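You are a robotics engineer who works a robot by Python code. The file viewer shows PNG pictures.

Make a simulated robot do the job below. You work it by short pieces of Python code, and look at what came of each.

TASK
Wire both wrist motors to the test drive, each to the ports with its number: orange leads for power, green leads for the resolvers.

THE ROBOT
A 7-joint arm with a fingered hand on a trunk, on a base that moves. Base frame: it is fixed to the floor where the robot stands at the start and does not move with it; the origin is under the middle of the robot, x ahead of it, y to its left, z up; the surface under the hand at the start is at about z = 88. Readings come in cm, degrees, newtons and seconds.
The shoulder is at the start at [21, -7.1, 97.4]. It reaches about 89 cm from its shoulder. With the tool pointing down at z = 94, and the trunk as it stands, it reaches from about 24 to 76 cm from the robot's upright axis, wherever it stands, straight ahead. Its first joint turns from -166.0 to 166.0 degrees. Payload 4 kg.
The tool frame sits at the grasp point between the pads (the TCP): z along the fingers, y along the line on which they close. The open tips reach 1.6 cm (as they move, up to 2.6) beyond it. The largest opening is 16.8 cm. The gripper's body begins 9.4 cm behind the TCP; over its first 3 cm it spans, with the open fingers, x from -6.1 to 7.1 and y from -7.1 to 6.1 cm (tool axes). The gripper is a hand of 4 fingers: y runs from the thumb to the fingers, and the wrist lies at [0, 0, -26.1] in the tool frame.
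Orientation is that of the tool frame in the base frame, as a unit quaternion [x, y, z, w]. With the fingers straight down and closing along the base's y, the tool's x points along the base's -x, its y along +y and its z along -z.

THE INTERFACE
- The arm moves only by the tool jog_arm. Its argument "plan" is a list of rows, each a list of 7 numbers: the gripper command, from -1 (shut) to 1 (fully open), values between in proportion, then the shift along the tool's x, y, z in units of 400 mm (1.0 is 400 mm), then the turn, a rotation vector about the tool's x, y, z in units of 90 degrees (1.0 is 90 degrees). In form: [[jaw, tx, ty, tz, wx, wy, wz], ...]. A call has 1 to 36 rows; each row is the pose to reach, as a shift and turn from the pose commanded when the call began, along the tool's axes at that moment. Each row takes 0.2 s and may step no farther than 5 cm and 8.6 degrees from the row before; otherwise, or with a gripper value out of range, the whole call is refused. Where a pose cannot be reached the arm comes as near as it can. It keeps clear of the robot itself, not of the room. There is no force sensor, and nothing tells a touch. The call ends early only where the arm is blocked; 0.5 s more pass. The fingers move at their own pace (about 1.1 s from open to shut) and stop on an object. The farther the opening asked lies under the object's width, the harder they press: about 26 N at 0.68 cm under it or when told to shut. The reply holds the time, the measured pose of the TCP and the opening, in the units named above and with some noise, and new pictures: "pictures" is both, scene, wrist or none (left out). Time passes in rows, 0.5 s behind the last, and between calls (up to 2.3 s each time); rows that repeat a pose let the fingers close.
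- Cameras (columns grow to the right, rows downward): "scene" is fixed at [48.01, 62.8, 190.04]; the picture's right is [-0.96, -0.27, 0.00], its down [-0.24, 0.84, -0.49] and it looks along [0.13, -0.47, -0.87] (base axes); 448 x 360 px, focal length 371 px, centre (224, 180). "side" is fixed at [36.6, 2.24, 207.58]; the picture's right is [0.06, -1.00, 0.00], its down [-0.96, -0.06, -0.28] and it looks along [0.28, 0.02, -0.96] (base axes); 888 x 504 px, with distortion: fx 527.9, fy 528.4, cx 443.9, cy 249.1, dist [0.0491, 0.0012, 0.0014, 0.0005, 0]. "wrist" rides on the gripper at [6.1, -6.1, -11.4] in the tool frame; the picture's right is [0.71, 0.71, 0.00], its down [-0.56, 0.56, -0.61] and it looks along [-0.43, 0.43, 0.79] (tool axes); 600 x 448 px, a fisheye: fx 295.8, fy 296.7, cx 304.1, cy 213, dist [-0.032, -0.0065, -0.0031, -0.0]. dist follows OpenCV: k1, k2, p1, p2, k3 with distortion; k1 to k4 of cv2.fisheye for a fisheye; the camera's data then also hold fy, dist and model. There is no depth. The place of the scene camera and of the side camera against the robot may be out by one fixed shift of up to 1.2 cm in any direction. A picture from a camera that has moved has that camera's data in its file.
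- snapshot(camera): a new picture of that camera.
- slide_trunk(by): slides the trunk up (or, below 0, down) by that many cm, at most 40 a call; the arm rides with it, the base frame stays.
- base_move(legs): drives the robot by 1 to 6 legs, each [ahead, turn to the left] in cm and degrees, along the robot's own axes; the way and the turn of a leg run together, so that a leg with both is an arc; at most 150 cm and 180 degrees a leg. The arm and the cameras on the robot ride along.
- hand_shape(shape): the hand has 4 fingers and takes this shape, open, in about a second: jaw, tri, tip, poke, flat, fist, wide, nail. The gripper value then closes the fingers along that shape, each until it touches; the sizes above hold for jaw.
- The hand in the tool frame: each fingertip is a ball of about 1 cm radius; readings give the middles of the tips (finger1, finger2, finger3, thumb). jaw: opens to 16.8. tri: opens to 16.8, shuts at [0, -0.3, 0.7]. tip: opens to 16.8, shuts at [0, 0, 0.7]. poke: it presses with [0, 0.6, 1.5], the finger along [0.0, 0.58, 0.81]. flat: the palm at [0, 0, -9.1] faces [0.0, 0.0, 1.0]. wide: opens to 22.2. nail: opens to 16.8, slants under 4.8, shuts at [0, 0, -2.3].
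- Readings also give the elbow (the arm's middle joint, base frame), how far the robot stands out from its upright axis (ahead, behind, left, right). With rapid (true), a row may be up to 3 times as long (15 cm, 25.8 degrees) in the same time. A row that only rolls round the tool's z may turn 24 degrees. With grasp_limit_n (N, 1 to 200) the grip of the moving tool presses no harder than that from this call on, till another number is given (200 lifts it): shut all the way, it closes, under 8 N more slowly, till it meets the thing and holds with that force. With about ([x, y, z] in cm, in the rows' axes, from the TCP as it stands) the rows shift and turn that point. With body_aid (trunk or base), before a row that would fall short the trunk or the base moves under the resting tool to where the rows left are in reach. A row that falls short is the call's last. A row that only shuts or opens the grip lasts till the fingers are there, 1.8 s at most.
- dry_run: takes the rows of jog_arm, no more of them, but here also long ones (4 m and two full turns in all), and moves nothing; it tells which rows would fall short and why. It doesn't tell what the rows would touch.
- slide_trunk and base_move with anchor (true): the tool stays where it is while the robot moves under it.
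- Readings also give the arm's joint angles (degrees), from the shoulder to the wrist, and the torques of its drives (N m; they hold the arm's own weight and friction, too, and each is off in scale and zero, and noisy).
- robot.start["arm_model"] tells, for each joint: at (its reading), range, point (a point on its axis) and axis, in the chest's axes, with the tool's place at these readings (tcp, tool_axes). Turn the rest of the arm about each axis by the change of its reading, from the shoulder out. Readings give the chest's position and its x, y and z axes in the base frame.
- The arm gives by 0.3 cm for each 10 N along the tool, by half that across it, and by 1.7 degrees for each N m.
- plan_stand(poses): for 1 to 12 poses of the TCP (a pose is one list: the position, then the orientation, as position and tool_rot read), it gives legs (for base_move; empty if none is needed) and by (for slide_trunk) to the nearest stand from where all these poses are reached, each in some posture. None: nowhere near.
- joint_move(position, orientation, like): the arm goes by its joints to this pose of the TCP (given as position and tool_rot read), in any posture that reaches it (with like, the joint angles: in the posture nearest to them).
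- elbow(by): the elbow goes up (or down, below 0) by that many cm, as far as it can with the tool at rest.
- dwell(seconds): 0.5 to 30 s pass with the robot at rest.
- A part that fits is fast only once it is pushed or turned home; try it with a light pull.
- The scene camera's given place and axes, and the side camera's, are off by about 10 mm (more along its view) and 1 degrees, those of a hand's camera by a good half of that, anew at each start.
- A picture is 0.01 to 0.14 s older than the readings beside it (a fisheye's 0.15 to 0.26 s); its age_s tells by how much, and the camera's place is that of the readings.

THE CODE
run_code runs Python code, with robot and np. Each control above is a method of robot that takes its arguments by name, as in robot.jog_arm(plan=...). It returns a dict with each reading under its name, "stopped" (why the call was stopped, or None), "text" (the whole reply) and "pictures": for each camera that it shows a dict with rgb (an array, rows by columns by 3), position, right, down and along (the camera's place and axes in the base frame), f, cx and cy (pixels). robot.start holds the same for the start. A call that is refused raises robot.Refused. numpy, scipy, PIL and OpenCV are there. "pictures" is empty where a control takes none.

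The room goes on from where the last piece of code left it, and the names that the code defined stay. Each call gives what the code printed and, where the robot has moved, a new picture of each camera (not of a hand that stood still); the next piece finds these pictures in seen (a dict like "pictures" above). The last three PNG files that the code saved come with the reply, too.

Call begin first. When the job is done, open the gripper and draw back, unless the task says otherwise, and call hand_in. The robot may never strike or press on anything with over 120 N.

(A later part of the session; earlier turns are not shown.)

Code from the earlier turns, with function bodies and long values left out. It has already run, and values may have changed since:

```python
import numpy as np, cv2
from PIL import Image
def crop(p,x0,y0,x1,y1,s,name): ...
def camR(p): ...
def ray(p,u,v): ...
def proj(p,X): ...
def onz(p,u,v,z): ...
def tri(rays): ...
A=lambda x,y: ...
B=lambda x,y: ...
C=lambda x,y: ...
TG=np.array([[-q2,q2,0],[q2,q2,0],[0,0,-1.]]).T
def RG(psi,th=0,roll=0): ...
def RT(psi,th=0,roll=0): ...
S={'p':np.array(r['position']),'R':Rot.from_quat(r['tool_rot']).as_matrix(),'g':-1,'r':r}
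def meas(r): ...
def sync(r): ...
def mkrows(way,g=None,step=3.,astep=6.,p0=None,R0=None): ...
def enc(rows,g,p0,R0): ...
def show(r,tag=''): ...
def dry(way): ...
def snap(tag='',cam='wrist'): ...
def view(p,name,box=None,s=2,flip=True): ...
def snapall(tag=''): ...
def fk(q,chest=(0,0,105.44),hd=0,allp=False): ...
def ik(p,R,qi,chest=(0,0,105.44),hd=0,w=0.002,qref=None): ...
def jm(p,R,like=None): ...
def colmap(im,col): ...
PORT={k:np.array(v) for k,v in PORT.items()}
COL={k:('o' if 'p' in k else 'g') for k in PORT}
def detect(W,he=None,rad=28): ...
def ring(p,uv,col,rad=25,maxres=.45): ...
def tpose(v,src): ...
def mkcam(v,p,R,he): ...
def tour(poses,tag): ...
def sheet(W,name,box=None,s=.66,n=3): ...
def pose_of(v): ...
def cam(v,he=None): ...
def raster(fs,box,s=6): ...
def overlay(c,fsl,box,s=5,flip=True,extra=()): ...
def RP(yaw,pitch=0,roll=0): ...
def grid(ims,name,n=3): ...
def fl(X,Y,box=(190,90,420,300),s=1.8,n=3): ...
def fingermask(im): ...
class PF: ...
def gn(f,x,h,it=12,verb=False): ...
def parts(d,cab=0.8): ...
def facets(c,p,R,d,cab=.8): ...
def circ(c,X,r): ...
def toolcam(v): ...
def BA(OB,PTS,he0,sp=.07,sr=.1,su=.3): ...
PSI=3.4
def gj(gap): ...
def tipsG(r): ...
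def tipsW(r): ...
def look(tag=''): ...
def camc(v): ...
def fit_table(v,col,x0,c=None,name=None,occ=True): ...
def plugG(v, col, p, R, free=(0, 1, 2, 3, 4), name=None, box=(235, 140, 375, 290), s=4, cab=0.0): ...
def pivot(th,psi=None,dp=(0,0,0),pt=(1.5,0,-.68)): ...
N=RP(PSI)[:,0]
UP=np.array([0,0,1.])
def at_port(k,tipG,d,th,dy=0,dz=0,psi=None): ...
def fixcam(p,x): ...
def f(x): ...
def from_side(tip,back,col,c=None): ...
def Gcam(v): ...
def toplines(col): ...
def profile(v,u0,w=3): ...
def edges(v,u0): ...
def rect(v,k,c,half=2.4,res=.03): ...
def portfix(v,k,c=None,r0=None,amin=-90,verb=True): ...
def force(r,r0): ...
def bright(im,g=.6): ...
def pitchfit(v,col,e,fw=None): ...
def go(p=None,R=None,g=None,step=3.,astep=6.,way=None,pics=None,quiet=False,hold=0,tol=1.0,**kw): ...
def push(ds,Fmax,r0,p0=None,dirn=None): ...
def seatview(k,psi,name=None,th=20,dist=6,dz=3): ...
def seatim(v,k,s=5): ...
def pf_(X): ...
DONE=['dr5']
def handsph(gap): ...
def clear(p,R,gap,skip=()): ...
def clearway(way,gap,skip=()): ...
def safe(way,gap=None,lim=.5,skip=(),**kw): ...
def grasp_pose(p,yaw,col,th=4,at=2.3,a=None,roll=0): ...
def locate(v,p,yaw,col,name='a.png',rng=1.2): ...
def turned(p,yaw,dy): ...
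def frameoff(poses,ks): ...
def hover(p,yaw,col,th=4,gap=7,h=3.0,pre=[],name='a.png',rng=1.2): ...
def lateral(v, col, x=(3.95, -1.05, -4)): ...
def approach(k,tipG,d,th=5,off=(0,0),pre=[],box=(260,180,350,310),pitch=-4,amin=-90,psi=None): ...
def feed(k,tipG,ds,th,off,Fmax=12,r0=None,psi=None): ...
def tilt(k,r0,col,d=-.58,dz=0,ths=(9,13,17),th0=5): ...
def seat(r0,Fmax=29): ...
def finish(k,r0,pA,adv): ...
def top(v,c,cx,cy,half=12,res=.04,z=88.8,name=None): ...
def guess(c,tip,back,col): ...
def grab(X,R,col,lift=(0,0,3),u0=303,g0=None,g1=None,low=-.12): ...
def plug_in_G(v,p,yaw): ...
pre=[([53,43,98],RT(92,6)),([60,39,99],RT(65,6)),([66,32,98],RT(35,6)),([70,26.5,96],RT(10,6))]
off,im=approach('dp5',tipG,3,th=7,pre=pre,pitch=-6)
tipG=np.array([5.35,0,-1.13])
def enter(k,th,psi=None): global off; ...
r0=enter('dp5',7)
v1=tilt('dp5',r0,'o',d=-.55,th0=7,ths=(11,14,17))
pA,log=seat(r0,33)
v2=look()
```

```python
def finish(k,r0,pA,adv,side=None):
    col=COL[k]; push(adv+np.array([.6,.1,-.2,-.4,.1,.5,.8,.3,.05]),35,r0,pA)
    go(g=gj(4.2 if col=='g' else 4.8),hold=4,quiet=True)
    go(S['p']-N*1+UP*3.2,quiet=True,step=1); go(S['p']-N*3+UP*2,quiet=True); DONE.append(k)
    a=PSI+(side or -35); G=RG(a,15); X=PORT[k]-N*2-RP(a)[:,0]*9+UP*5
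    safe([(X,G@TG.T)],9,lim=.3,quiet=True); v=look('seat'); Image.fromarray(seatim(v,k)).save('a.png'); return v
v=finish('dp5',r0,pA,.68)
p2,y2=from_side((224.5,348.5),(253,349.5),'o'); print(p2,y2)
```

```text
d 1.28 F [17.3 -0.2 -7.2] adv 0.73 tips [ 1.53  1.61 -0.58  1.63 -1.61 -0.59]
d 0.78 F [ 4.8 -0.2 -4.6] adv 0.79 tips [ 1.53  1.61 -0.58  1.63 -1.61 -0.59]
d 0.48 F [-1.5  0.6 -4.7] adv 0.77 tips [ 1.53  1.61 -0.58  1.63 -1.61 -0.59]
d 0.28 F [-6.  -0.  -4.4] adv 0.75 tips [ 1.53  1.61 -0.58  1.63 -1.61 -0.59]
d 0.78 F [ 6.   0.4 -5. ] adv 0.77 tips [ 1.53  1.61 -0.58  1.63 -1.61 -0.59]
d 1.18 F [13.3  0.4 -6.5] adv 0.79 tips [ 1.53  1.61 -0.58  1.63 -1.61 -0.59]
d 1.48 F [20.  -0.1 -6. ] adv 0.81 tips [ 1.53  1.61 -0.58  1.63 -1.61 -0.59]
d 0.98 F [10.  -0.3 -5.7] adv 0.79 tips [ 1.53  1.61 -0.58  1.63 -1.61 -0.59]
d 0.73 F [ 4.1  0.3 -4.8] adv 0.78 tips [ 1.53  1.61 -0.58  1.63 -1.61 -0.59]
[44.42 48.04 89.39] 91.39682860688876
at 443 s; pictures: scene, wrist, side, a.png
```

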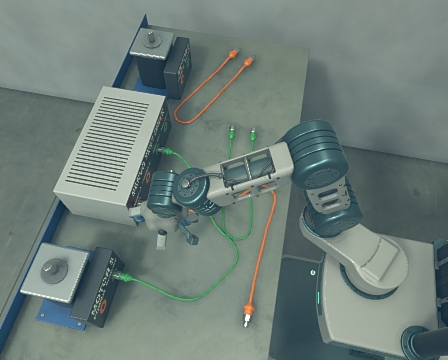

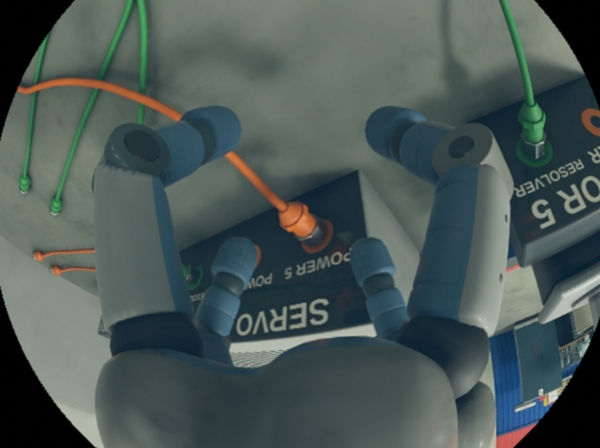

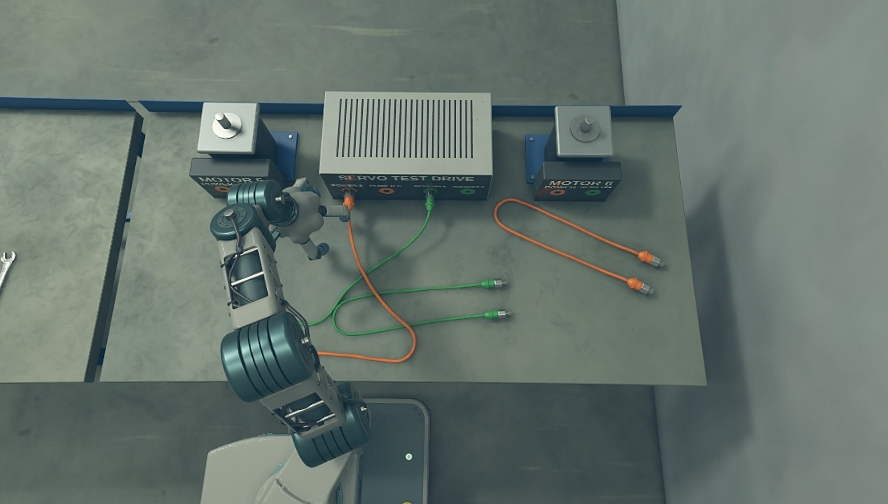

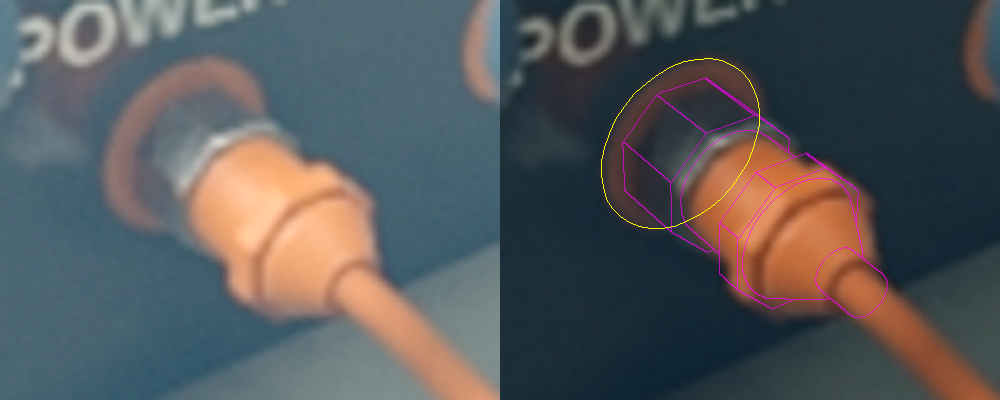

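```python
p2,y2=hover(p2,y2,'o',th=6,pre=[([62,40,101],RT(10,8)),([52,46,100],RT(60,6))]); show(S['r'])
X,R=grasp_pose(p2,y2,'o',6); print(dry([(X,R)])[:60])
vs3=grab(X,R,'o',low=-.02)
pG,RGp=plug_in_G(vs3[0],p2,y2); print(pG,proj(Gcam(vs3[0]),toplines('o')@RGp.T+pG)[::-1,1])
```

```text
plug [44.42 47.97 89.39] yaw,pitch,roll [91.71  0.    1.04] rms 0.374
 t 449.0 p [44.56 43.94 93.05] psi,roll,th [91.35  0.02  5.92] err [ 0.04 -0.02  0.07] gap 6.94 q [30.1, -83.7, -3.6, 137.9, -4.4, 40.7, -76.8] chest 109.98 
every row is in reach
fingertips at the last pose, as now be
dz -0.01 [ 0.25  0.87 -1.41] [-0.05 -0.03  0.09]
[-2.06  2.07 -0.72  2.04  2.11 -0.73  2.08 -2.15 -0.7  -2.04 -2.03 -0.58] [(182.25, 2.2), (190.5, -2.3), (195.5, -11.9), (198.25, 14.3), (216.5, 8.0), (219.5, -23.8), (223.0, 30.1), (228.75, -3.9), (239.5, -2.8), (245.0, -30.3), (247.5, 62.8), (254.5, 2.7), (264.0, -35.2), (269.0, 4.9), (273.75, -1.9), (278.0, 2.1)]
[-0.85  0.95 -0.71  1.6   1.68 -0.6   1.65 -1.71 -0.67 -1.04 -1.05 -0.6 ] [ 0.06  0.21 -0.41]
[-0.85  0.95 -0.71  1.6   1.68 -0.6   1.65 -1.71 -0.67 -1.   -1.03 -0.72] [(188.25, 3.1), (198.75, -13.2), (201.5, 14.9), (208.25, 2.8), (211.0, 2.7), (220.0, 7.7), (223.25, -29.7), (226.75, 32.6), (232.75, -3.1), (242.5, -2.4), (247.5, -36.6), (250.25, 72.3), (266.5, -33.9), (270.5, 6.5), (276.75, -1.9)]
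[ 3.99  0.   -1.09] [199.61 223.23 230.27 247.46 263.77 268.27]
at 460 s; pictures: scene, wrist, side, a.png, b.png
```

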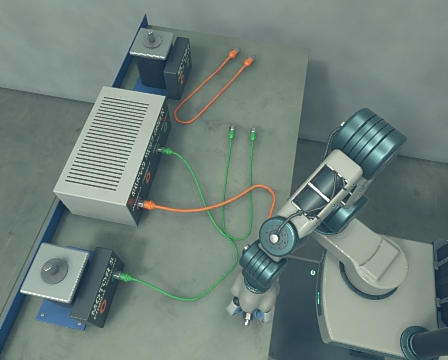

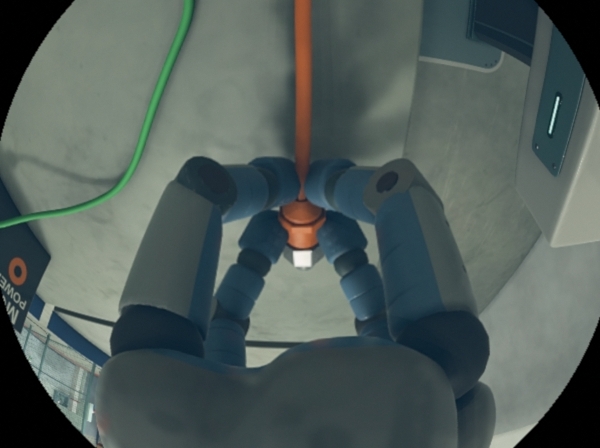

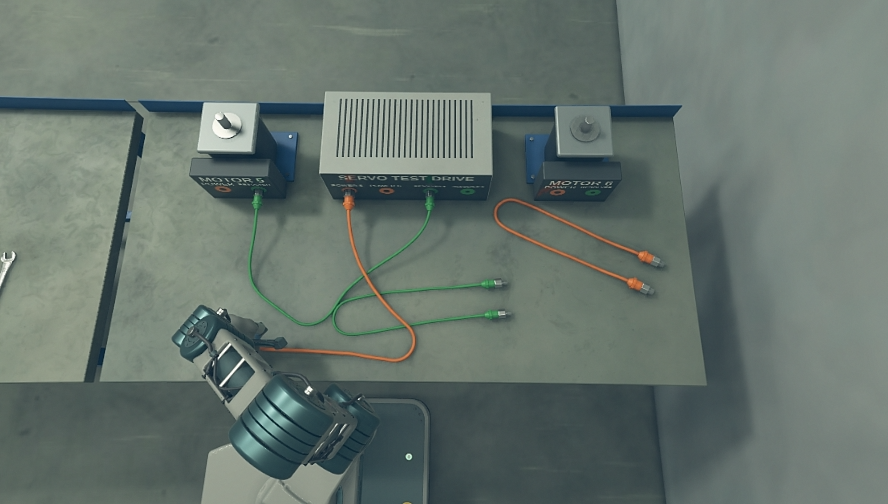

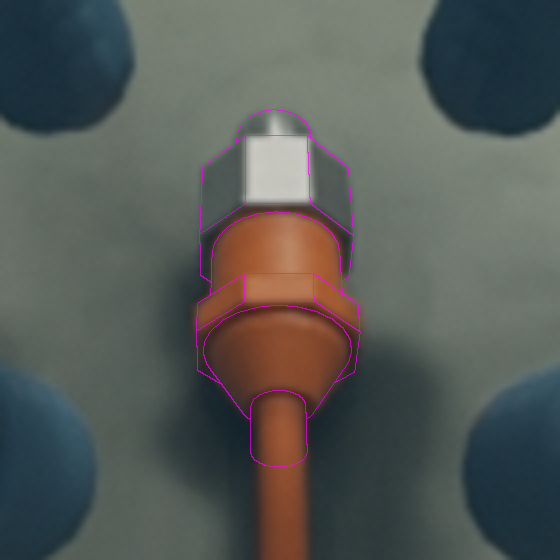

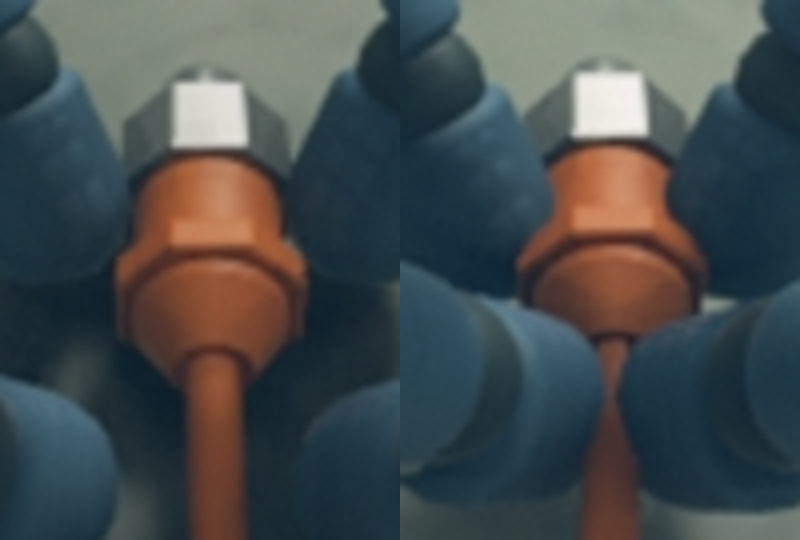

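```python
tipG=np.array([5.35,0,-1.13])
pre=[([45.5,46,98],RT(85,6)),([52,52,99],RT(58,6)),([61,54,98],RT(25,6)),([67,54,96],RT(8,6))]
off,im=approach('m5p',tipG,3,th=7,pre=pre,pitch=-6); Image.fromarray(im).save('a.png')
```

```text
port off (left,up) -0.05 -0.033 r 1.718 n 81 res 0.003
[(187.0, 2.8), (189.25, 2.6), (192.5, 2.0), (194.75, 2.7), (199.5, -15.1), (202.0, 13.2), (210.0, 2.1), (220.25, 2.3), (223.25, -15.4), (225.75, 12.3), (233.25, -5.2), (237.5, 2.2), (244.0, 1.8), (247.5, -20.4), (250.0, 40.5), (252.25, -23.7), (266.25, -5.4), (277.0, -15.6)]
[(np.float64(0.05), np.float64(1.82)), (np.float64(-0.04), np.float64(3.68))] [-0.85  0.95 -0.71  1.6   1.68 -0.6   1.65 -1.71 -0.67 -1.   -1.02 -0.68]
at 466 s; pictures: scene, wrist, side, a.png
```

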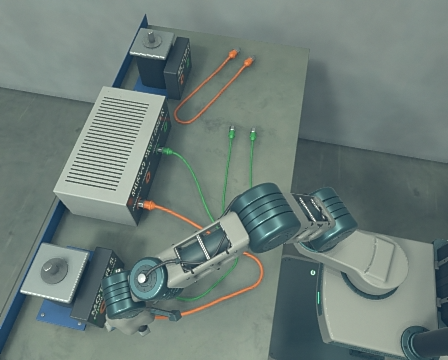

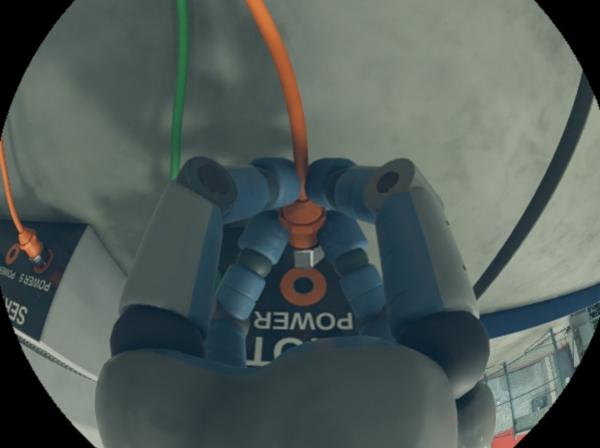

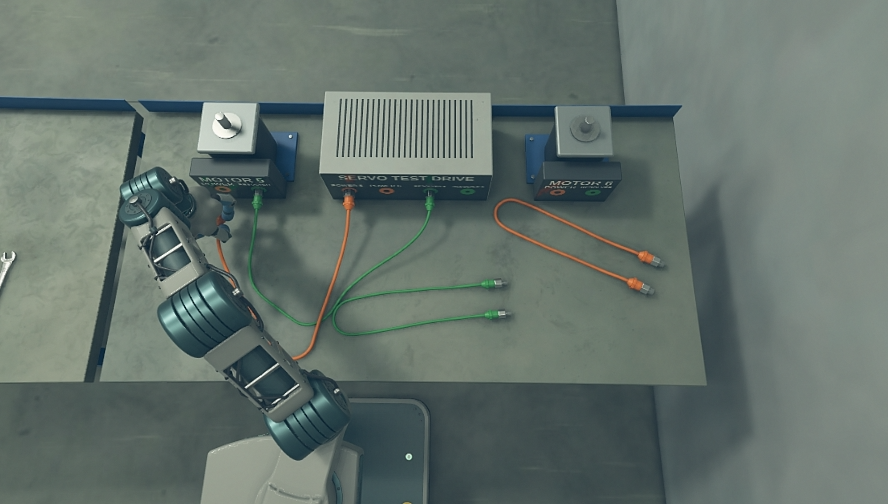

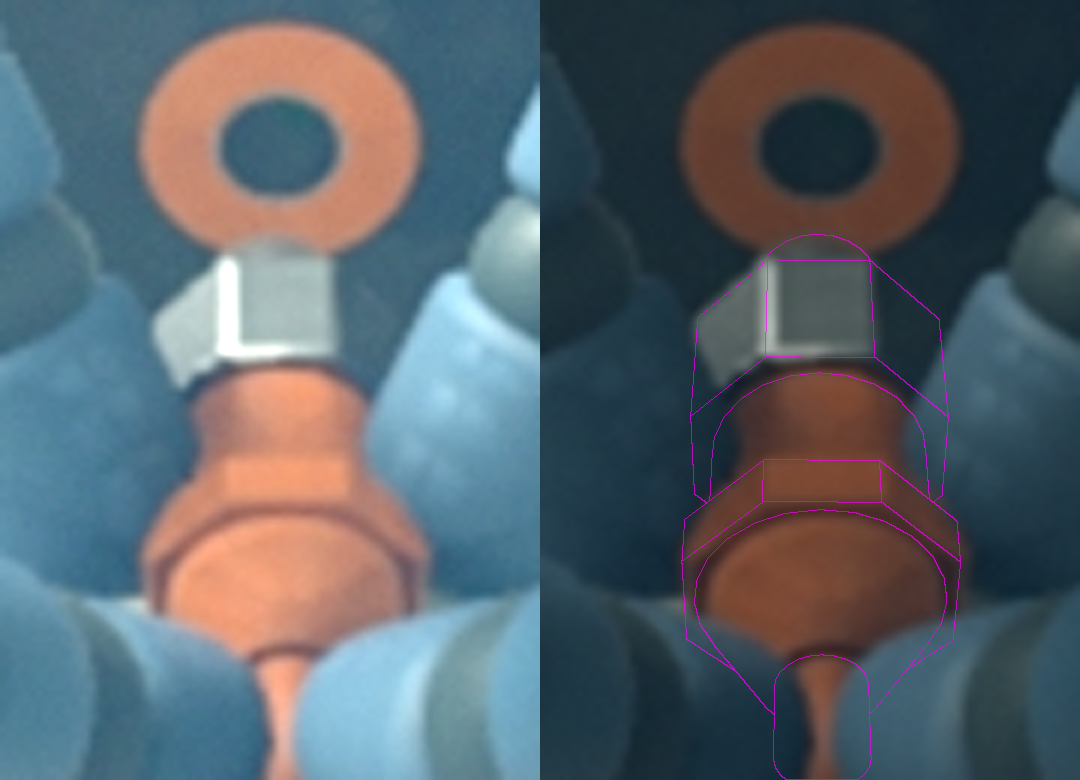

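```python
tipG=np.array([5.35,.04,-1.15])
r0=enter('m5p',7)
```

```text
port off (left,up) -0.061 -0.038 r 1.705 n 60 res 0.008
d 0.15 F [-0.5 -0.8  0.9] err [ 0.08  0.05 -0.01] depth~-0.12
d 0.00 F [-0.   0.   0.2] err [0.04 0.1  0.01] depth~0.00
d -0.15 F [ 1.   0.2 -0.1] err [-0.06  0.06 -0.01] depth~0.10
d -0.30 F [2.6 0.5 0.3] err [-0.06  0.15  0.07] depth~0.16
d -0.45 F [4.3 0.  0.4] err [-0.1   0.01 -0.  ] depth~0.22
d -0.60 F [4.  0.  0.3] err [-0.07 -0.05 -0.03] depth~0.39
d -0.75 F [ 5.3 -0.1  1.3] err [-0.18 -0.05  0.02] depth~0.47
d -0.90 F [6.5 0.2 1.6] err [-0.23  0.01  0.12] depth~0.56
d -1.05 F [10.1  1.   1.4] err [-0.35  0.04 -0.03] depth~0.52
[(187.75, 2.9), (190.75, 2.7), (193.25, 2.3), (196.0, 2.7), (198.75, -16.7), (201.5, 15.8), (209.5, 2.3), (219.5, 1.9), (223.0, -14.7), (225.5, 10.6), (233.0, -3.6), (247.0, -14.5), (249.25, 35.4), (251.75, -25.8), (258.0, -5.1), (266.0, -5.5), (273.25, 2.6), (275.0, 2.0), (277.25, -3.1)]
at 475 s; pictures: scene, wrist, side, a.png
```

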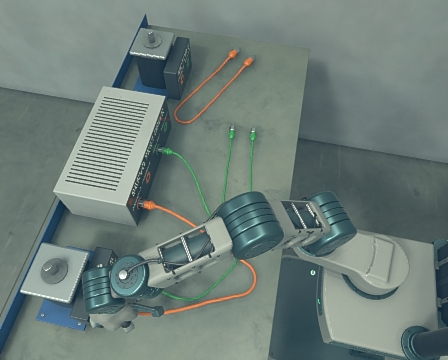

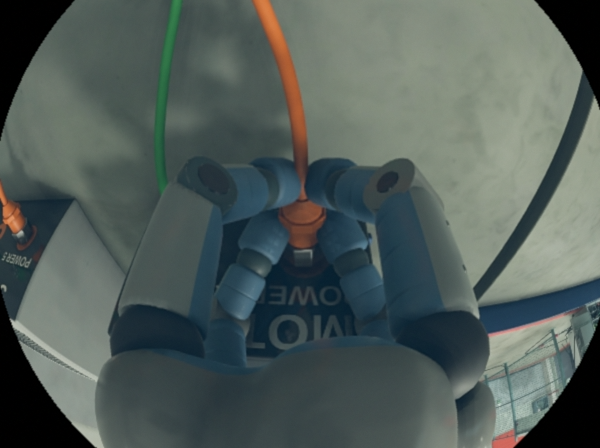

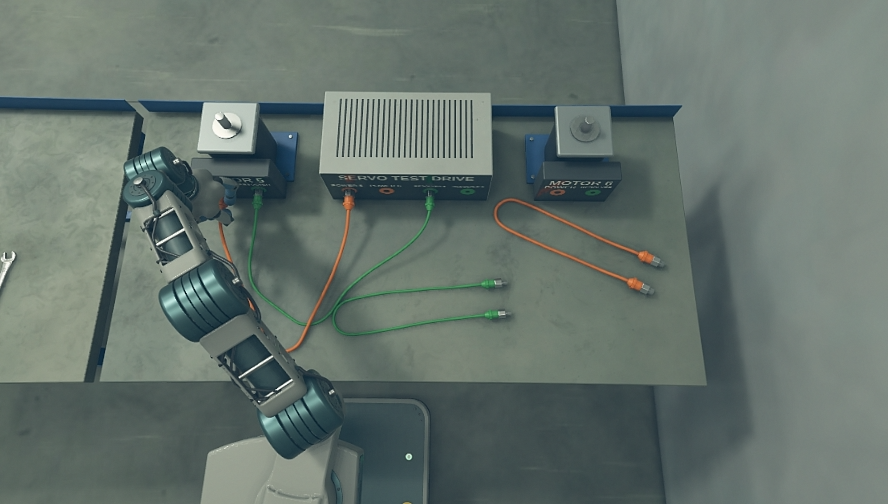

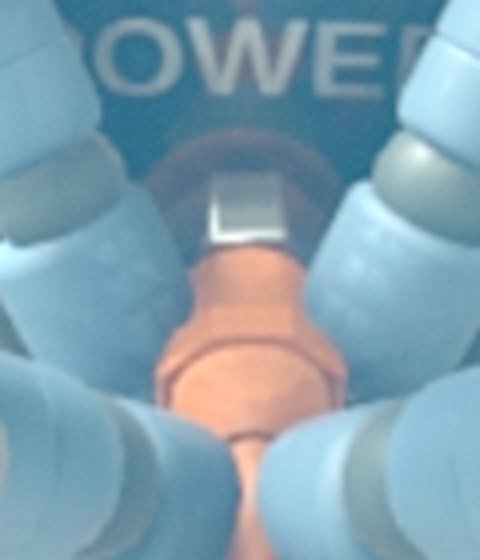

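```python
def clicked(log): return any(log[i+1][1][0]<log[i][1][0]-1.5 and log[i+1][2]>log[i][2]+.15 for i in range(len(log)-1))
v1=tilt('m5p',r0,'o',d=-.62,th0=7,ths=(11,14,17))
pA,log=seat(r0,31)
if clicked(log): v=finish('m5p',r0,pA,np.median([l[2] for l in log[-3:]]))
```

```text
loose [-1.61  1.66 -0.58  1.76  1.85 -0.69  1.68 -1.78 -0.7  -1.65 -1.64 -0.7 ] [ 0.5  -0.14  0.03]
11 [-1.   -0.38 -0.73]
14 [ 0.35  0.35 -1.05]
17 [-0.    0.19 -2.47]
[(185.75, -2.7), (187.75, -3.0), (193.5, -2.9), (200.0, -10.1), (202.75, 14.8), (223.25, -13.1), (225.5, 12.6), (232.25, 9.0), (241.0, 2.7), (243.75, -33.4), (246.25, 28.1), (248.25, -18.2), (251.75, -1.9), (255.25, -5.0), (260.0, -3.3), (268.0, 2.0), (272.5, -5.0), (281.5, 3.2), (284.0, 2.8)]
tight [-0.95  0.98 -0.32  1.63  1.59 -0.65  1.62 -1.63 -0.72 -1.   -0.95 -0.4 ] [ 0.15 -0.29 -3.06]
d 0.30 F [ 7.8  0.8 -3.2] adv 0.16 tips [ 1.63  1.59 -0.65  1.62 -1.63 -0.72]
d 0.60 F [12.5  1.6 -4. ] adv 0.09 tips [ 1.63  1.59 -0.65  1.62 -1.63 -0.72]
d 0.80 F [14.3  0.5 -3. ] adv 0.28 tips [ 1.63  1.59 -0.65  1.62 -1.63 -0.72]
d 0.95 F [16.6  1.4 -3.7] adv 0.34 tips [ 1.63  1.59 -0.65  1.62 -1.63 -0.72]
d 1.10 F [13.   1.4 -4. ] adv 0.71 tips [ 1.63  1.59 -0.65  1.62 -1.63 -0.72]
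d 1.25 F [14.6  1.3 -3.1] adv 0.74 tips [ 1.63  1.59 -0.65  1.62 -1.63 -0.72]
d 1.40 F [17.   2.1 -5. ] adv 0.75 tips [ 1.63  1.59 -0.65  1.62 -1.63 -0.72]
d 1.55 F [19.2  2.7 -5.4] adv 0.76 tips [ 1.63  1.59 -0.65  1.62 -1.63 -0.72]
d 1.70 F [24.  3. -6.] adv 0.64 tips [ 1.67  1.71 -0.62  1.62 -1.63 -0.72]
d 1.85 F [27.   3.2 -5.6] adv 0.66 tips [ 1.67  1.71 -0.62  1.67 -1.6  -0.64]
d 2.00 F [31.9  4.3 -5.9] adv 0.69 tips [ 1.67  1.71 -0.62  1.67 -1.6  -0.64]
d 1.26 F [14.9  1.5 -5. ] adv 0.64 tips [ 1.63  1.59 -0.6   1.63 -1.63 -0.69]
d 0.76 F [ 4.  -0.5 -3.8] adv 0.61 tips [ 1.63  1.59 -0.6   1.63 -1.63 -0.69]
d 0.46 F [-0.9 -0.9 -3.7] adv 0.66 tips [ 1.63  1.59 -0.6   1.63 -1.63 -0.69]
d 0.26 F [-4.9 -1.4 -4. ] adv 0.63 tips [ 1.63  1.59 -0.6   1.63 -1.63 -0.69]
d 0.76 F [ 4.   0.1 -2.5] adv 0.65 tips [ 1.63  1.59 -0.6   1.63 -1.63 -0.69]
d 1.16 F [12.3  2.3 -3.1] adv 0.68 tips [ 1.58  1.6  -0.58  1.63 -1.63 -0.69]
d 1.46 F [18.8  2.7 -3.7] adv 0.71 tips [ 1.58  1.6  -0.58  1.63 -1.63 -0.69]
d 0.96 F [ 7.8  0.8 -2.2] adv 0.69 tips [ 1.58  1.6  -0.58  1.63 -1.63 -0.69]
d 0.71 F [ 3.2 -0.5 -2.1] adv 0.67 tips [ 1.52  1.66 -0.69  1.63 -1.63 -0.69]
at 500 s; pictures: scene, wrist, side, a.png
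```

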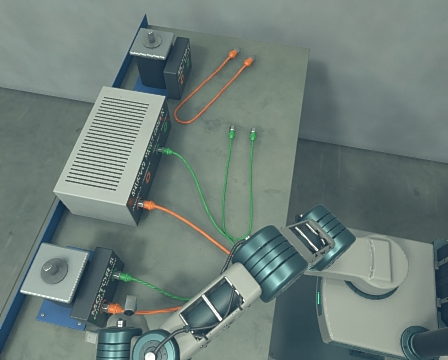

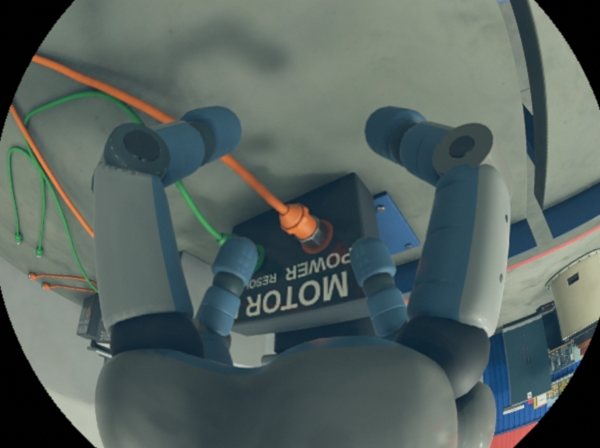

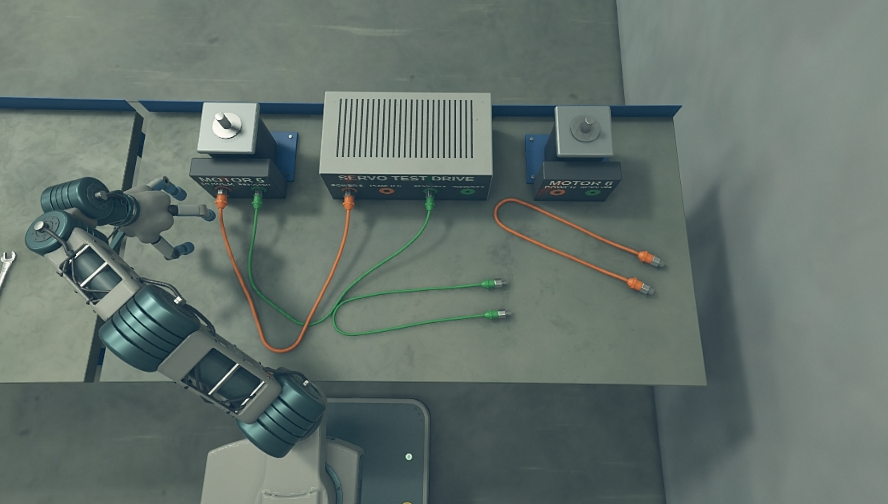

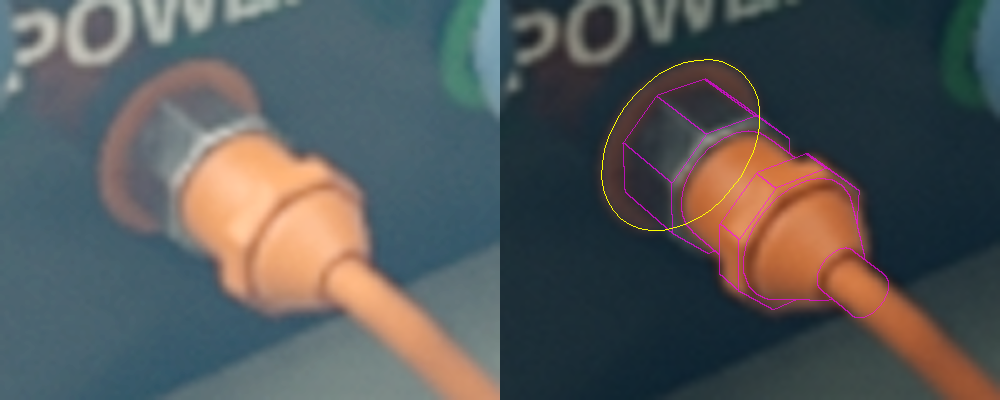

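```python
safe([([66,56,106],RT(-15,12)),([58,34,114],RT(3,10))],4)
r=robot.base_move(legs=[[-10.5,0],[0,87],[-35,0],[0,-87],[11.5,0]]); print(r['stopped'],r['robot x, y, heading'])
r=robot.dwell(seconds=1); sync(r); show(r)
jm([62,-8,108],RT(3,12))
frameoff([([69,-24,99],RT(3,12)),([67,-10,100],RT(-25,12)),([67,-12,100],RT(25,12)),([68,8,101],RT(3,12))],['m6p','m6r','dr6','dp6'])
```

```text
t 502.4 p [ 57.96  34.08 113.97] psi,roll,th [3.15 0.07 9.96] err [-0.04  0.08 -0.03] gap 4.06 q [27.0, -64.6, -12.9, 103.2, 35.8, 79.8, -43.4] chest 109.87 
None [11.66, -8.01, 2.8]
 t 514.8 p [ 59.21  -1.12 113.94] psi,roll,th [ 2.89 -0.06 10.02] err [0. 0. 0.] gap 4.06 q [26.9, -64.5, -12.9, 103.2, 36.2, 79.8, -43.6] chest 109.99 
like [ 44.88 -65.84  -8.38 111.47  10.12  65.33 -33.96] 9.863122466565142e-06
 t 516.0 p [ 62.02  -7.98 107.94] psi,roll,th [ 2.9  -0.13 11.88] err [ 0.02  0.02 -0.06] gap 4.06 q [43.0, -63.8, -9.1, 112.0, 10.5, 65.6, -34.4] chest 110.03 
 read-cmd [ 0.11 -0.06 -0.09] [-0.06  0.34 -0.05]
 read-cmd [ 0.03 -0.1  -0.1 ] [-0.12  0.07  0.05]
 read-cmd [ 0.09 -0.02 -0.08] [-0.09  0.09 -0.05]
 read-cmd [-0.07  0.01 -0.14] [-0.02  0.17  0.28]
n 8 offset [-0.03 -0.06  0.09] rms 0.6062609654111744
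at 527 s; pictures: scene, wrist, side
```

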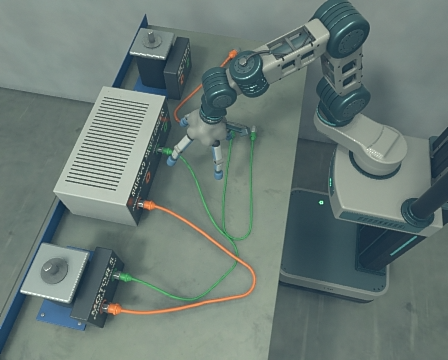

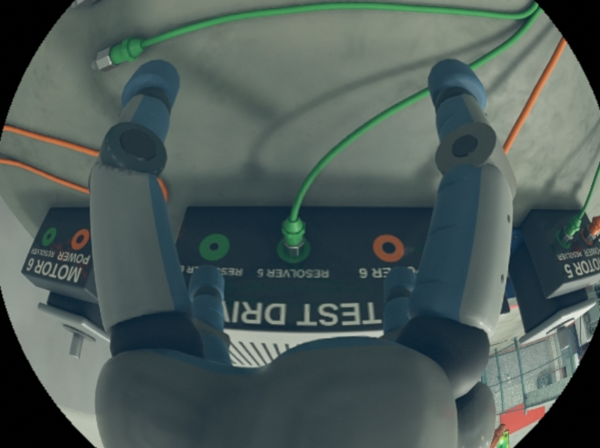

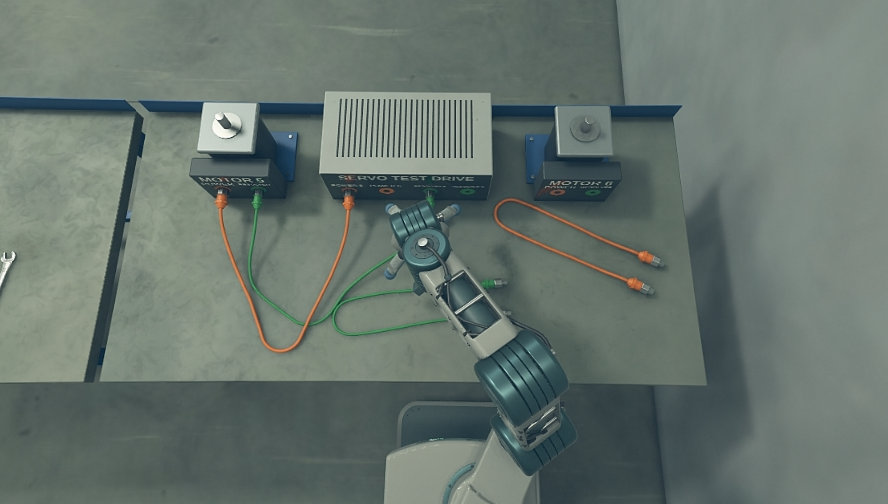

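```python
S['p']=S['p']+np.array([.03,-.03,-.1])
go(g=gj(7),hold=3,quiet=True)
pg,yg=from_side((507,282.5),(480,285),'g'); print(pg,yg)
pg,yg=hover(pg,yg,'g',pre=[([65,0,101],RT(-35,8))])
X,R=grasp_pose(pg,yg,'g',4)
vs3=grab(X,R,'g',low=-.07)
pG,RGp=plug_in_G(vs3[0],pg,yg); print(pG,proj(Gcam(vs3[0]),toplines('g')@RGp.T+pG)[::-1,1])
```

```text
[62.82 -9.69 89.17] -80.67681358769646
plug [62.95 -9.59 89.17] yaw,pitch,roll [-82.1    0.    -1.98] rms 0.299
dz -0.06 [ 0.2  -0.17 -0.59] [0.02 0.15 0.09]
[-1.93  1.92 -0.73  1.96  1.94 -0.75  1.85 -1.88 -0.55 -1.92 -1.9  -0.66] [(190.25, -5.0), (193.0, 14.6), (209.5, -7.1), (212.25, -7.3), (214.5, 8.6), (216.75, -6.2), (222.75, -3.4), (238.5, -8.6), (241.0, 47.9), (243.5, -14.4), (259.5, -3.2), (265.0, -14.2), (268.0, 2.9)]
[-0.91  0.91 -0.73  1.47  1.41 -0.61  1.58 -1.61 -0.59 -1.01 -1.08 -0.62] [ 0.27 -0.11  0.57]
[-0.91  0.95 -0.63  1.47  1.41 -0.61  1.46 -1.46 -0.54 -0.83 -0.95 -0.66] [(174.25, -2.5), (192.0, -1.8), (197.25, 8.5), (210.0, 2.1), (213.5, -2.1), (216.5, -3.5), (220.0, 2.2), (227.5, -3.2), (244.0, -9.2), (246.5, 40.3), (249.5, -9.5), (265.25, -3.8), (271.5, -4.4), (282.25, 2.5)]
[ 3.83 -0.   -1.02] [195.29 216.21 224.22 242.56 259.73 265.5 ]
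at 545 s; pictures: scene, wrist, side, a.png, b.png
```

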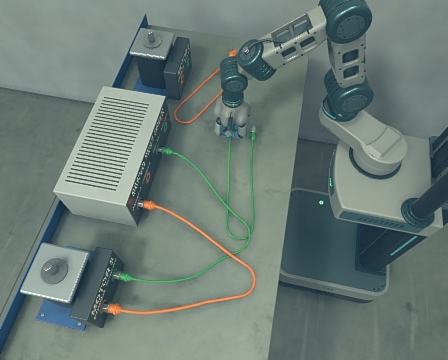

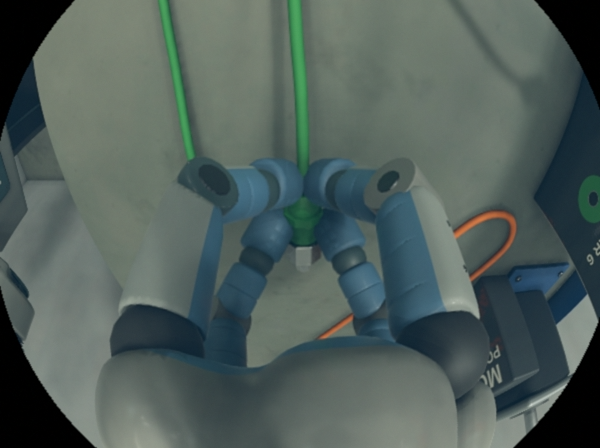

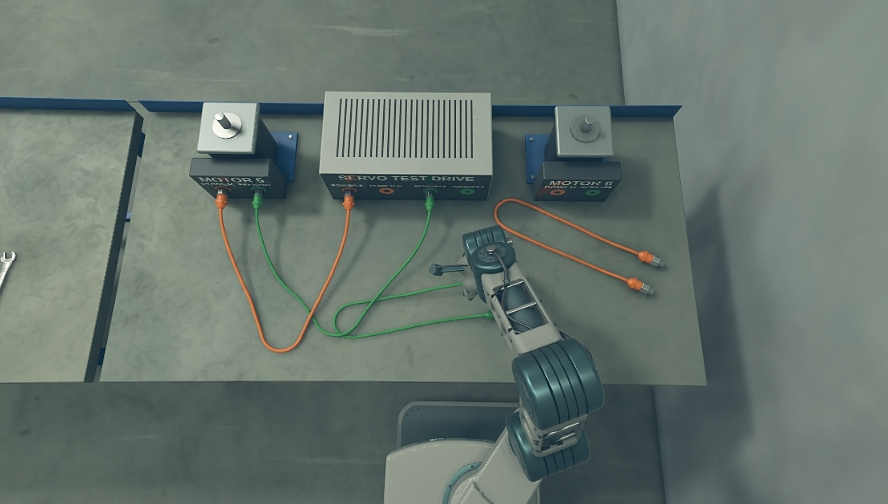

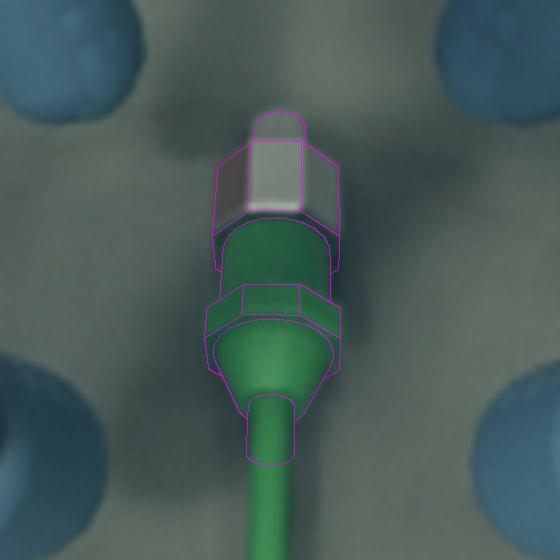

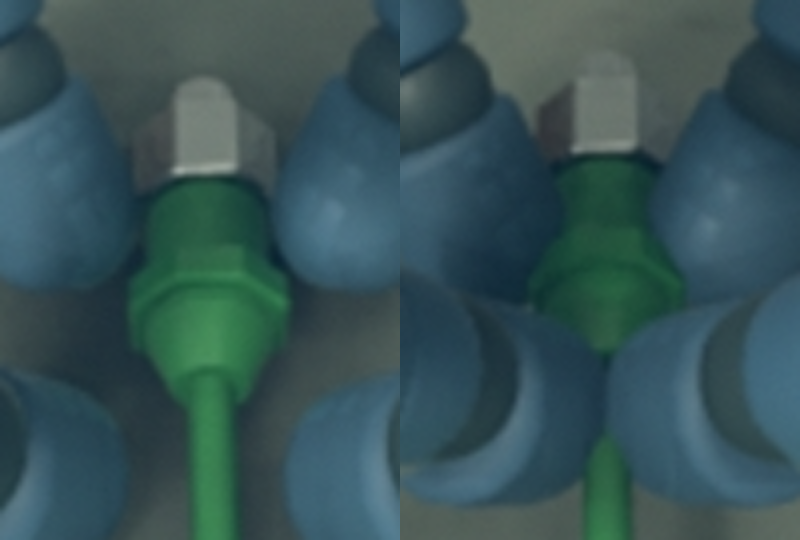

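```python
tipG=np.array([5.3,0,-.95])
pre=[([63,-6.5,95.5],RT(-70,4)),([66,-4,96],RT(-35,4)),([70,-1.5,95.5],RT(-5,4))]
off,im=approach('dr6',tipG,3,th=4,pre=pre,pitch=-2.3); Image.fromarray(im).save('a.png')
```

```text
port off (left,up) -0.028 -0.159 r 1.718 n 86 res 0.006
[(195.0, -4.3), (197.5, 14.0), (217.25, -15.6), (219.75, 5.4), (227.75, -5.4), (244.5, -6.0), (247.25, 12.1), (253.5, 2.5), (267.0, -3.9), (270.5, -3.9), (279.0, 2.0), (281.25, -10.7)]
[(np.float64(0.2), np.float64(1.32)), (np.float64(-0.64), np.float64(2.72))] [-0.91  0.95 -0.63  1.47  1.41 -0.61  1.46 -1.46 -0.54 -0.83 -0.95 -0.66]
at 551 s; pictures: scene, wrist, side, a.png
```

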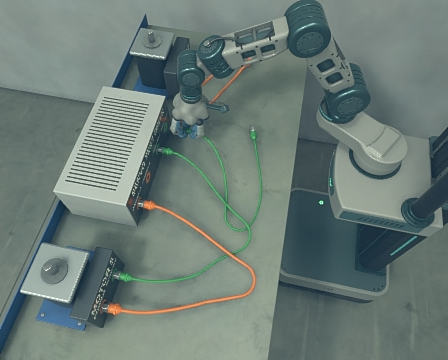

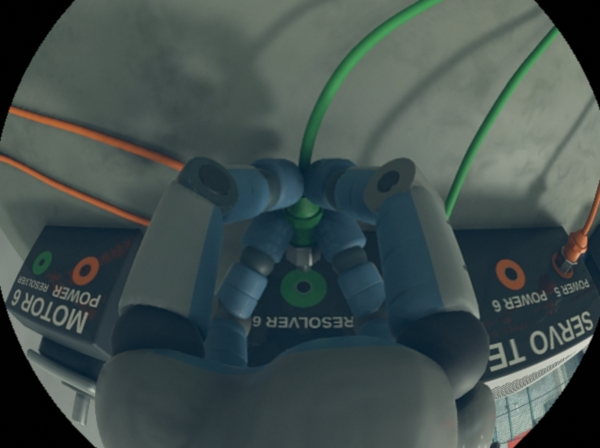

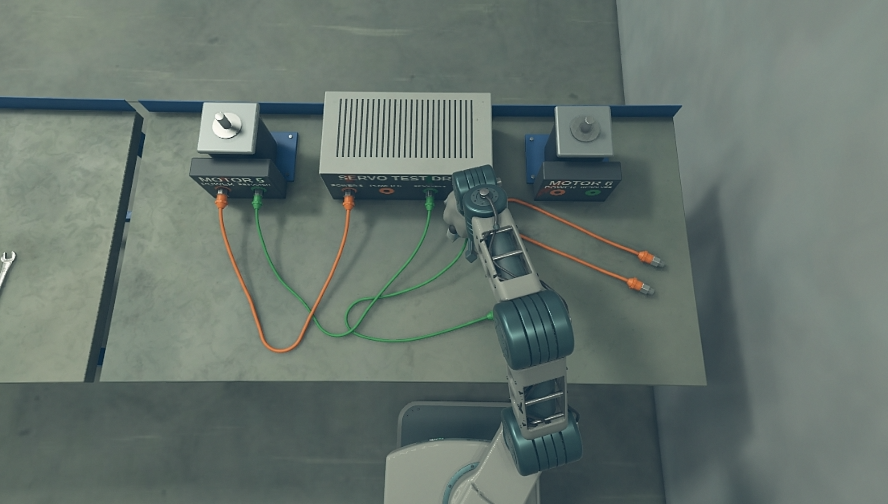

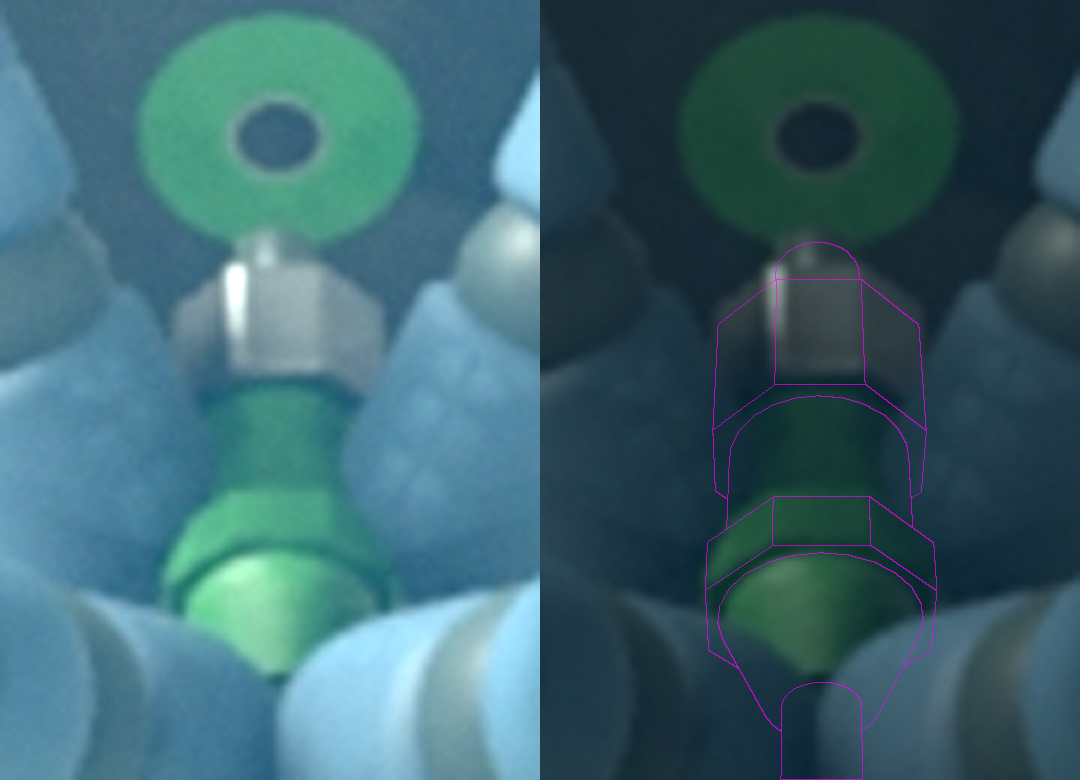

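```python
tipG=np.array([5.31,.02,-.84])
r0=enter('dr6',4.5)
```

```text
port off (left,up) -0.057 -0.057 r 1.705 n 60 res 0.006
d 0.15 F [-0.  -0.2  0.2] err [-0.09  0.12  0.12] depth~-0.15
d 0.00 F [ 0.1 -0.1  0.1] err [-0.1  -0.04  0.1 ] depth~-0.01
d -0.15 F [ 0.9 -0.3  0.6] err [-0.1   0.09 -0.04] depth~0.10
d -0.30 F [ 2.5 -0.5  1.2] err [-0.04 -0.02 -0.01] depth~0.17
d -0.45 F [ 4.7 -0.3  1.7] err [-0.19  0.13  0.06] depth~0.20
d -0.60 F [ 4.1 -0.4  2.2] err [-0.21  0.04  0.18] depth~0.38
d -0.75 F [ 7.1 -0.3  1.7] err [-0.34  0.04  0.18] depth~0.38
d -0.90 F [10.2 -0.1  1.9] err [-0.46  0.05  0.18] depth~0.36
[(172.75, 2.1), (174.5, 1.8), (193.25, -2.6), (197.0, 13.2), (216.5, -23.2), (218.75, 9.5), (227.25, -7.8), (243.5, -3.6), (245.75, 6.0), (248.0, -2.8), (265.25, -3.3)]
at 559 s; pictures: scene, wrist, side, a.png
```

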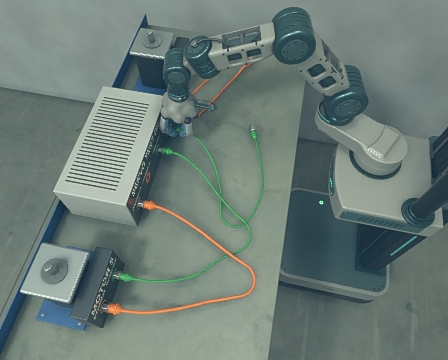

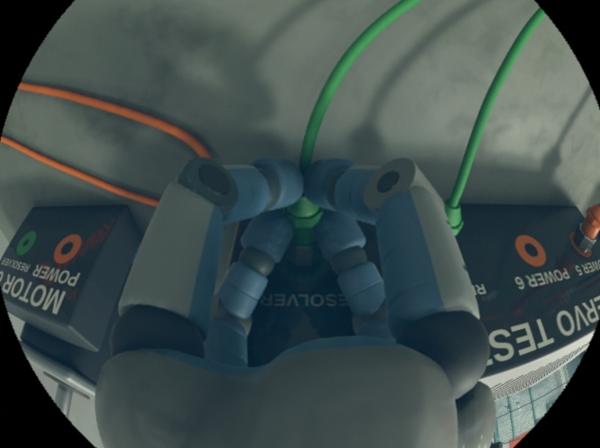

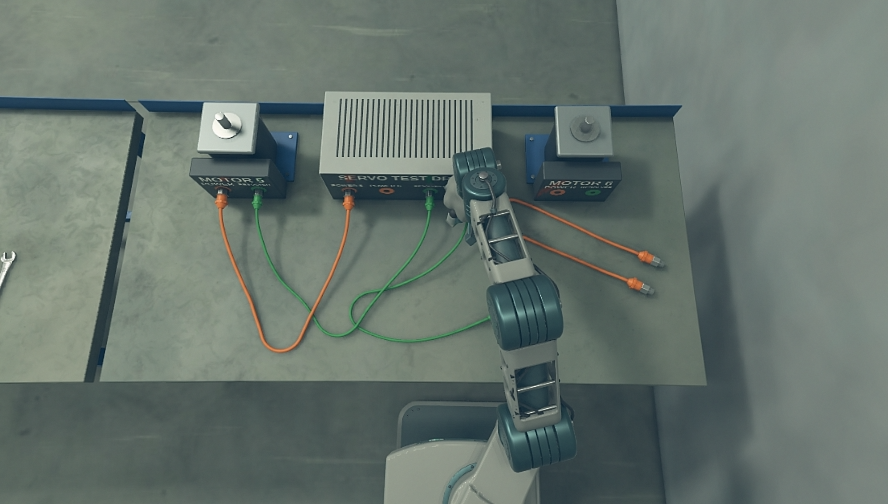

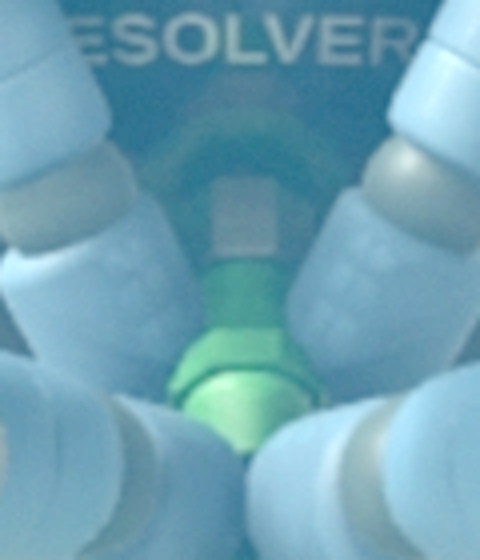

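```python
v1=tilt('dr6',r0,'g',d=-.52,th0=4.5,dz=-.04,ths=(9,13,16))
pA,log=seat(r0,33)
if clicked(log): v=finish('dr6',r0,pA,np.median([l[2] for l in log[-3:]]),side=35)
```

```text
loose [-1.42  1.36 -0.65  1.58  1.57 -0.67  1.56 -1.57 -0.67 -1.39 -1.38 -0.75] [-1.39 -1.39 -0.4 ]
9 [ 0.19 -0.86 -0.4 ]
13 [-0.84 -0.7  -1.17]
16 [-1.55 -0.93 -1.53]
[(172.25, 2.4), (175.5, 2.0), (193.75, -12.8), (196.5, 13.3), (215.25, -9.3), (217.75, 9.2), (225.75, -5.0), (239.25, -4.5), (241.5, 5.9), (244.0, -2.5), (257.25, -2.8), (275.75, -3.7), (283.5, 2.2)]
tight [-0.95  0.93 -0.45  1.41  1.4  -0.7   1.48 -1.42 -0.64 -0.95 -1.05 -0.45] [ 0.05 -0.39 -2.49]
d 0.30 F [ 7.   0.2 -2.3] adv 0.19 tips [ 1.41  1.47 -0.6   1.48 -1.42 -0.64]
d 0.60 F [12.   0.8 -3.4] adv 0.22 tips [ 1.41  1.47 -0.6   1.37 -1.32 -0.66]
d 0.80 F [14.8  1.2 -3.5] adv 0.15 tips [ 1.41  1.47 -0.6   1.38 -1.39 -0.61]
d 0.95 F [17.5  0.6 -3.7] adv 0.16 tips [ 1.41  1.47 -0.6   1.38 -1.39 -0.61]
d 1.10 F [22.   0.9 -3.9] adv 0.26 tips [ 1.41  1.47 -0.6   1.38 -1.39 -0.61]
d 1.25 F [24.2  1.1 -4.1] adv 0.29 tips [ 1.41  1.47 -0.6   1.38 -1.39 -0.61]
d 1.40 F [26.9  1.4 -4.5] adv 0.36 tips [ 1.41  1.47 -0.6   1.38 -1.39 -0.61]
d 1.55 F [30.1  0.5 -5. ] adv 0.39 tips [ 1.41  1.47 -0.6   1.38 -1.39 -0.61]
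d 1.70 F [32.   0.9 -5.2] adv 0.40 tips [ 1.41  1.47 -0.6   1.38 -1.39 -0.61]
d 1.85 F [34.3  1.  -5.6] adv 0.38 tips [ 1.41  1.47 -0.6   1.38 -1.39 -0.61]
at 570 s; pictures: scene, wrist, side
```

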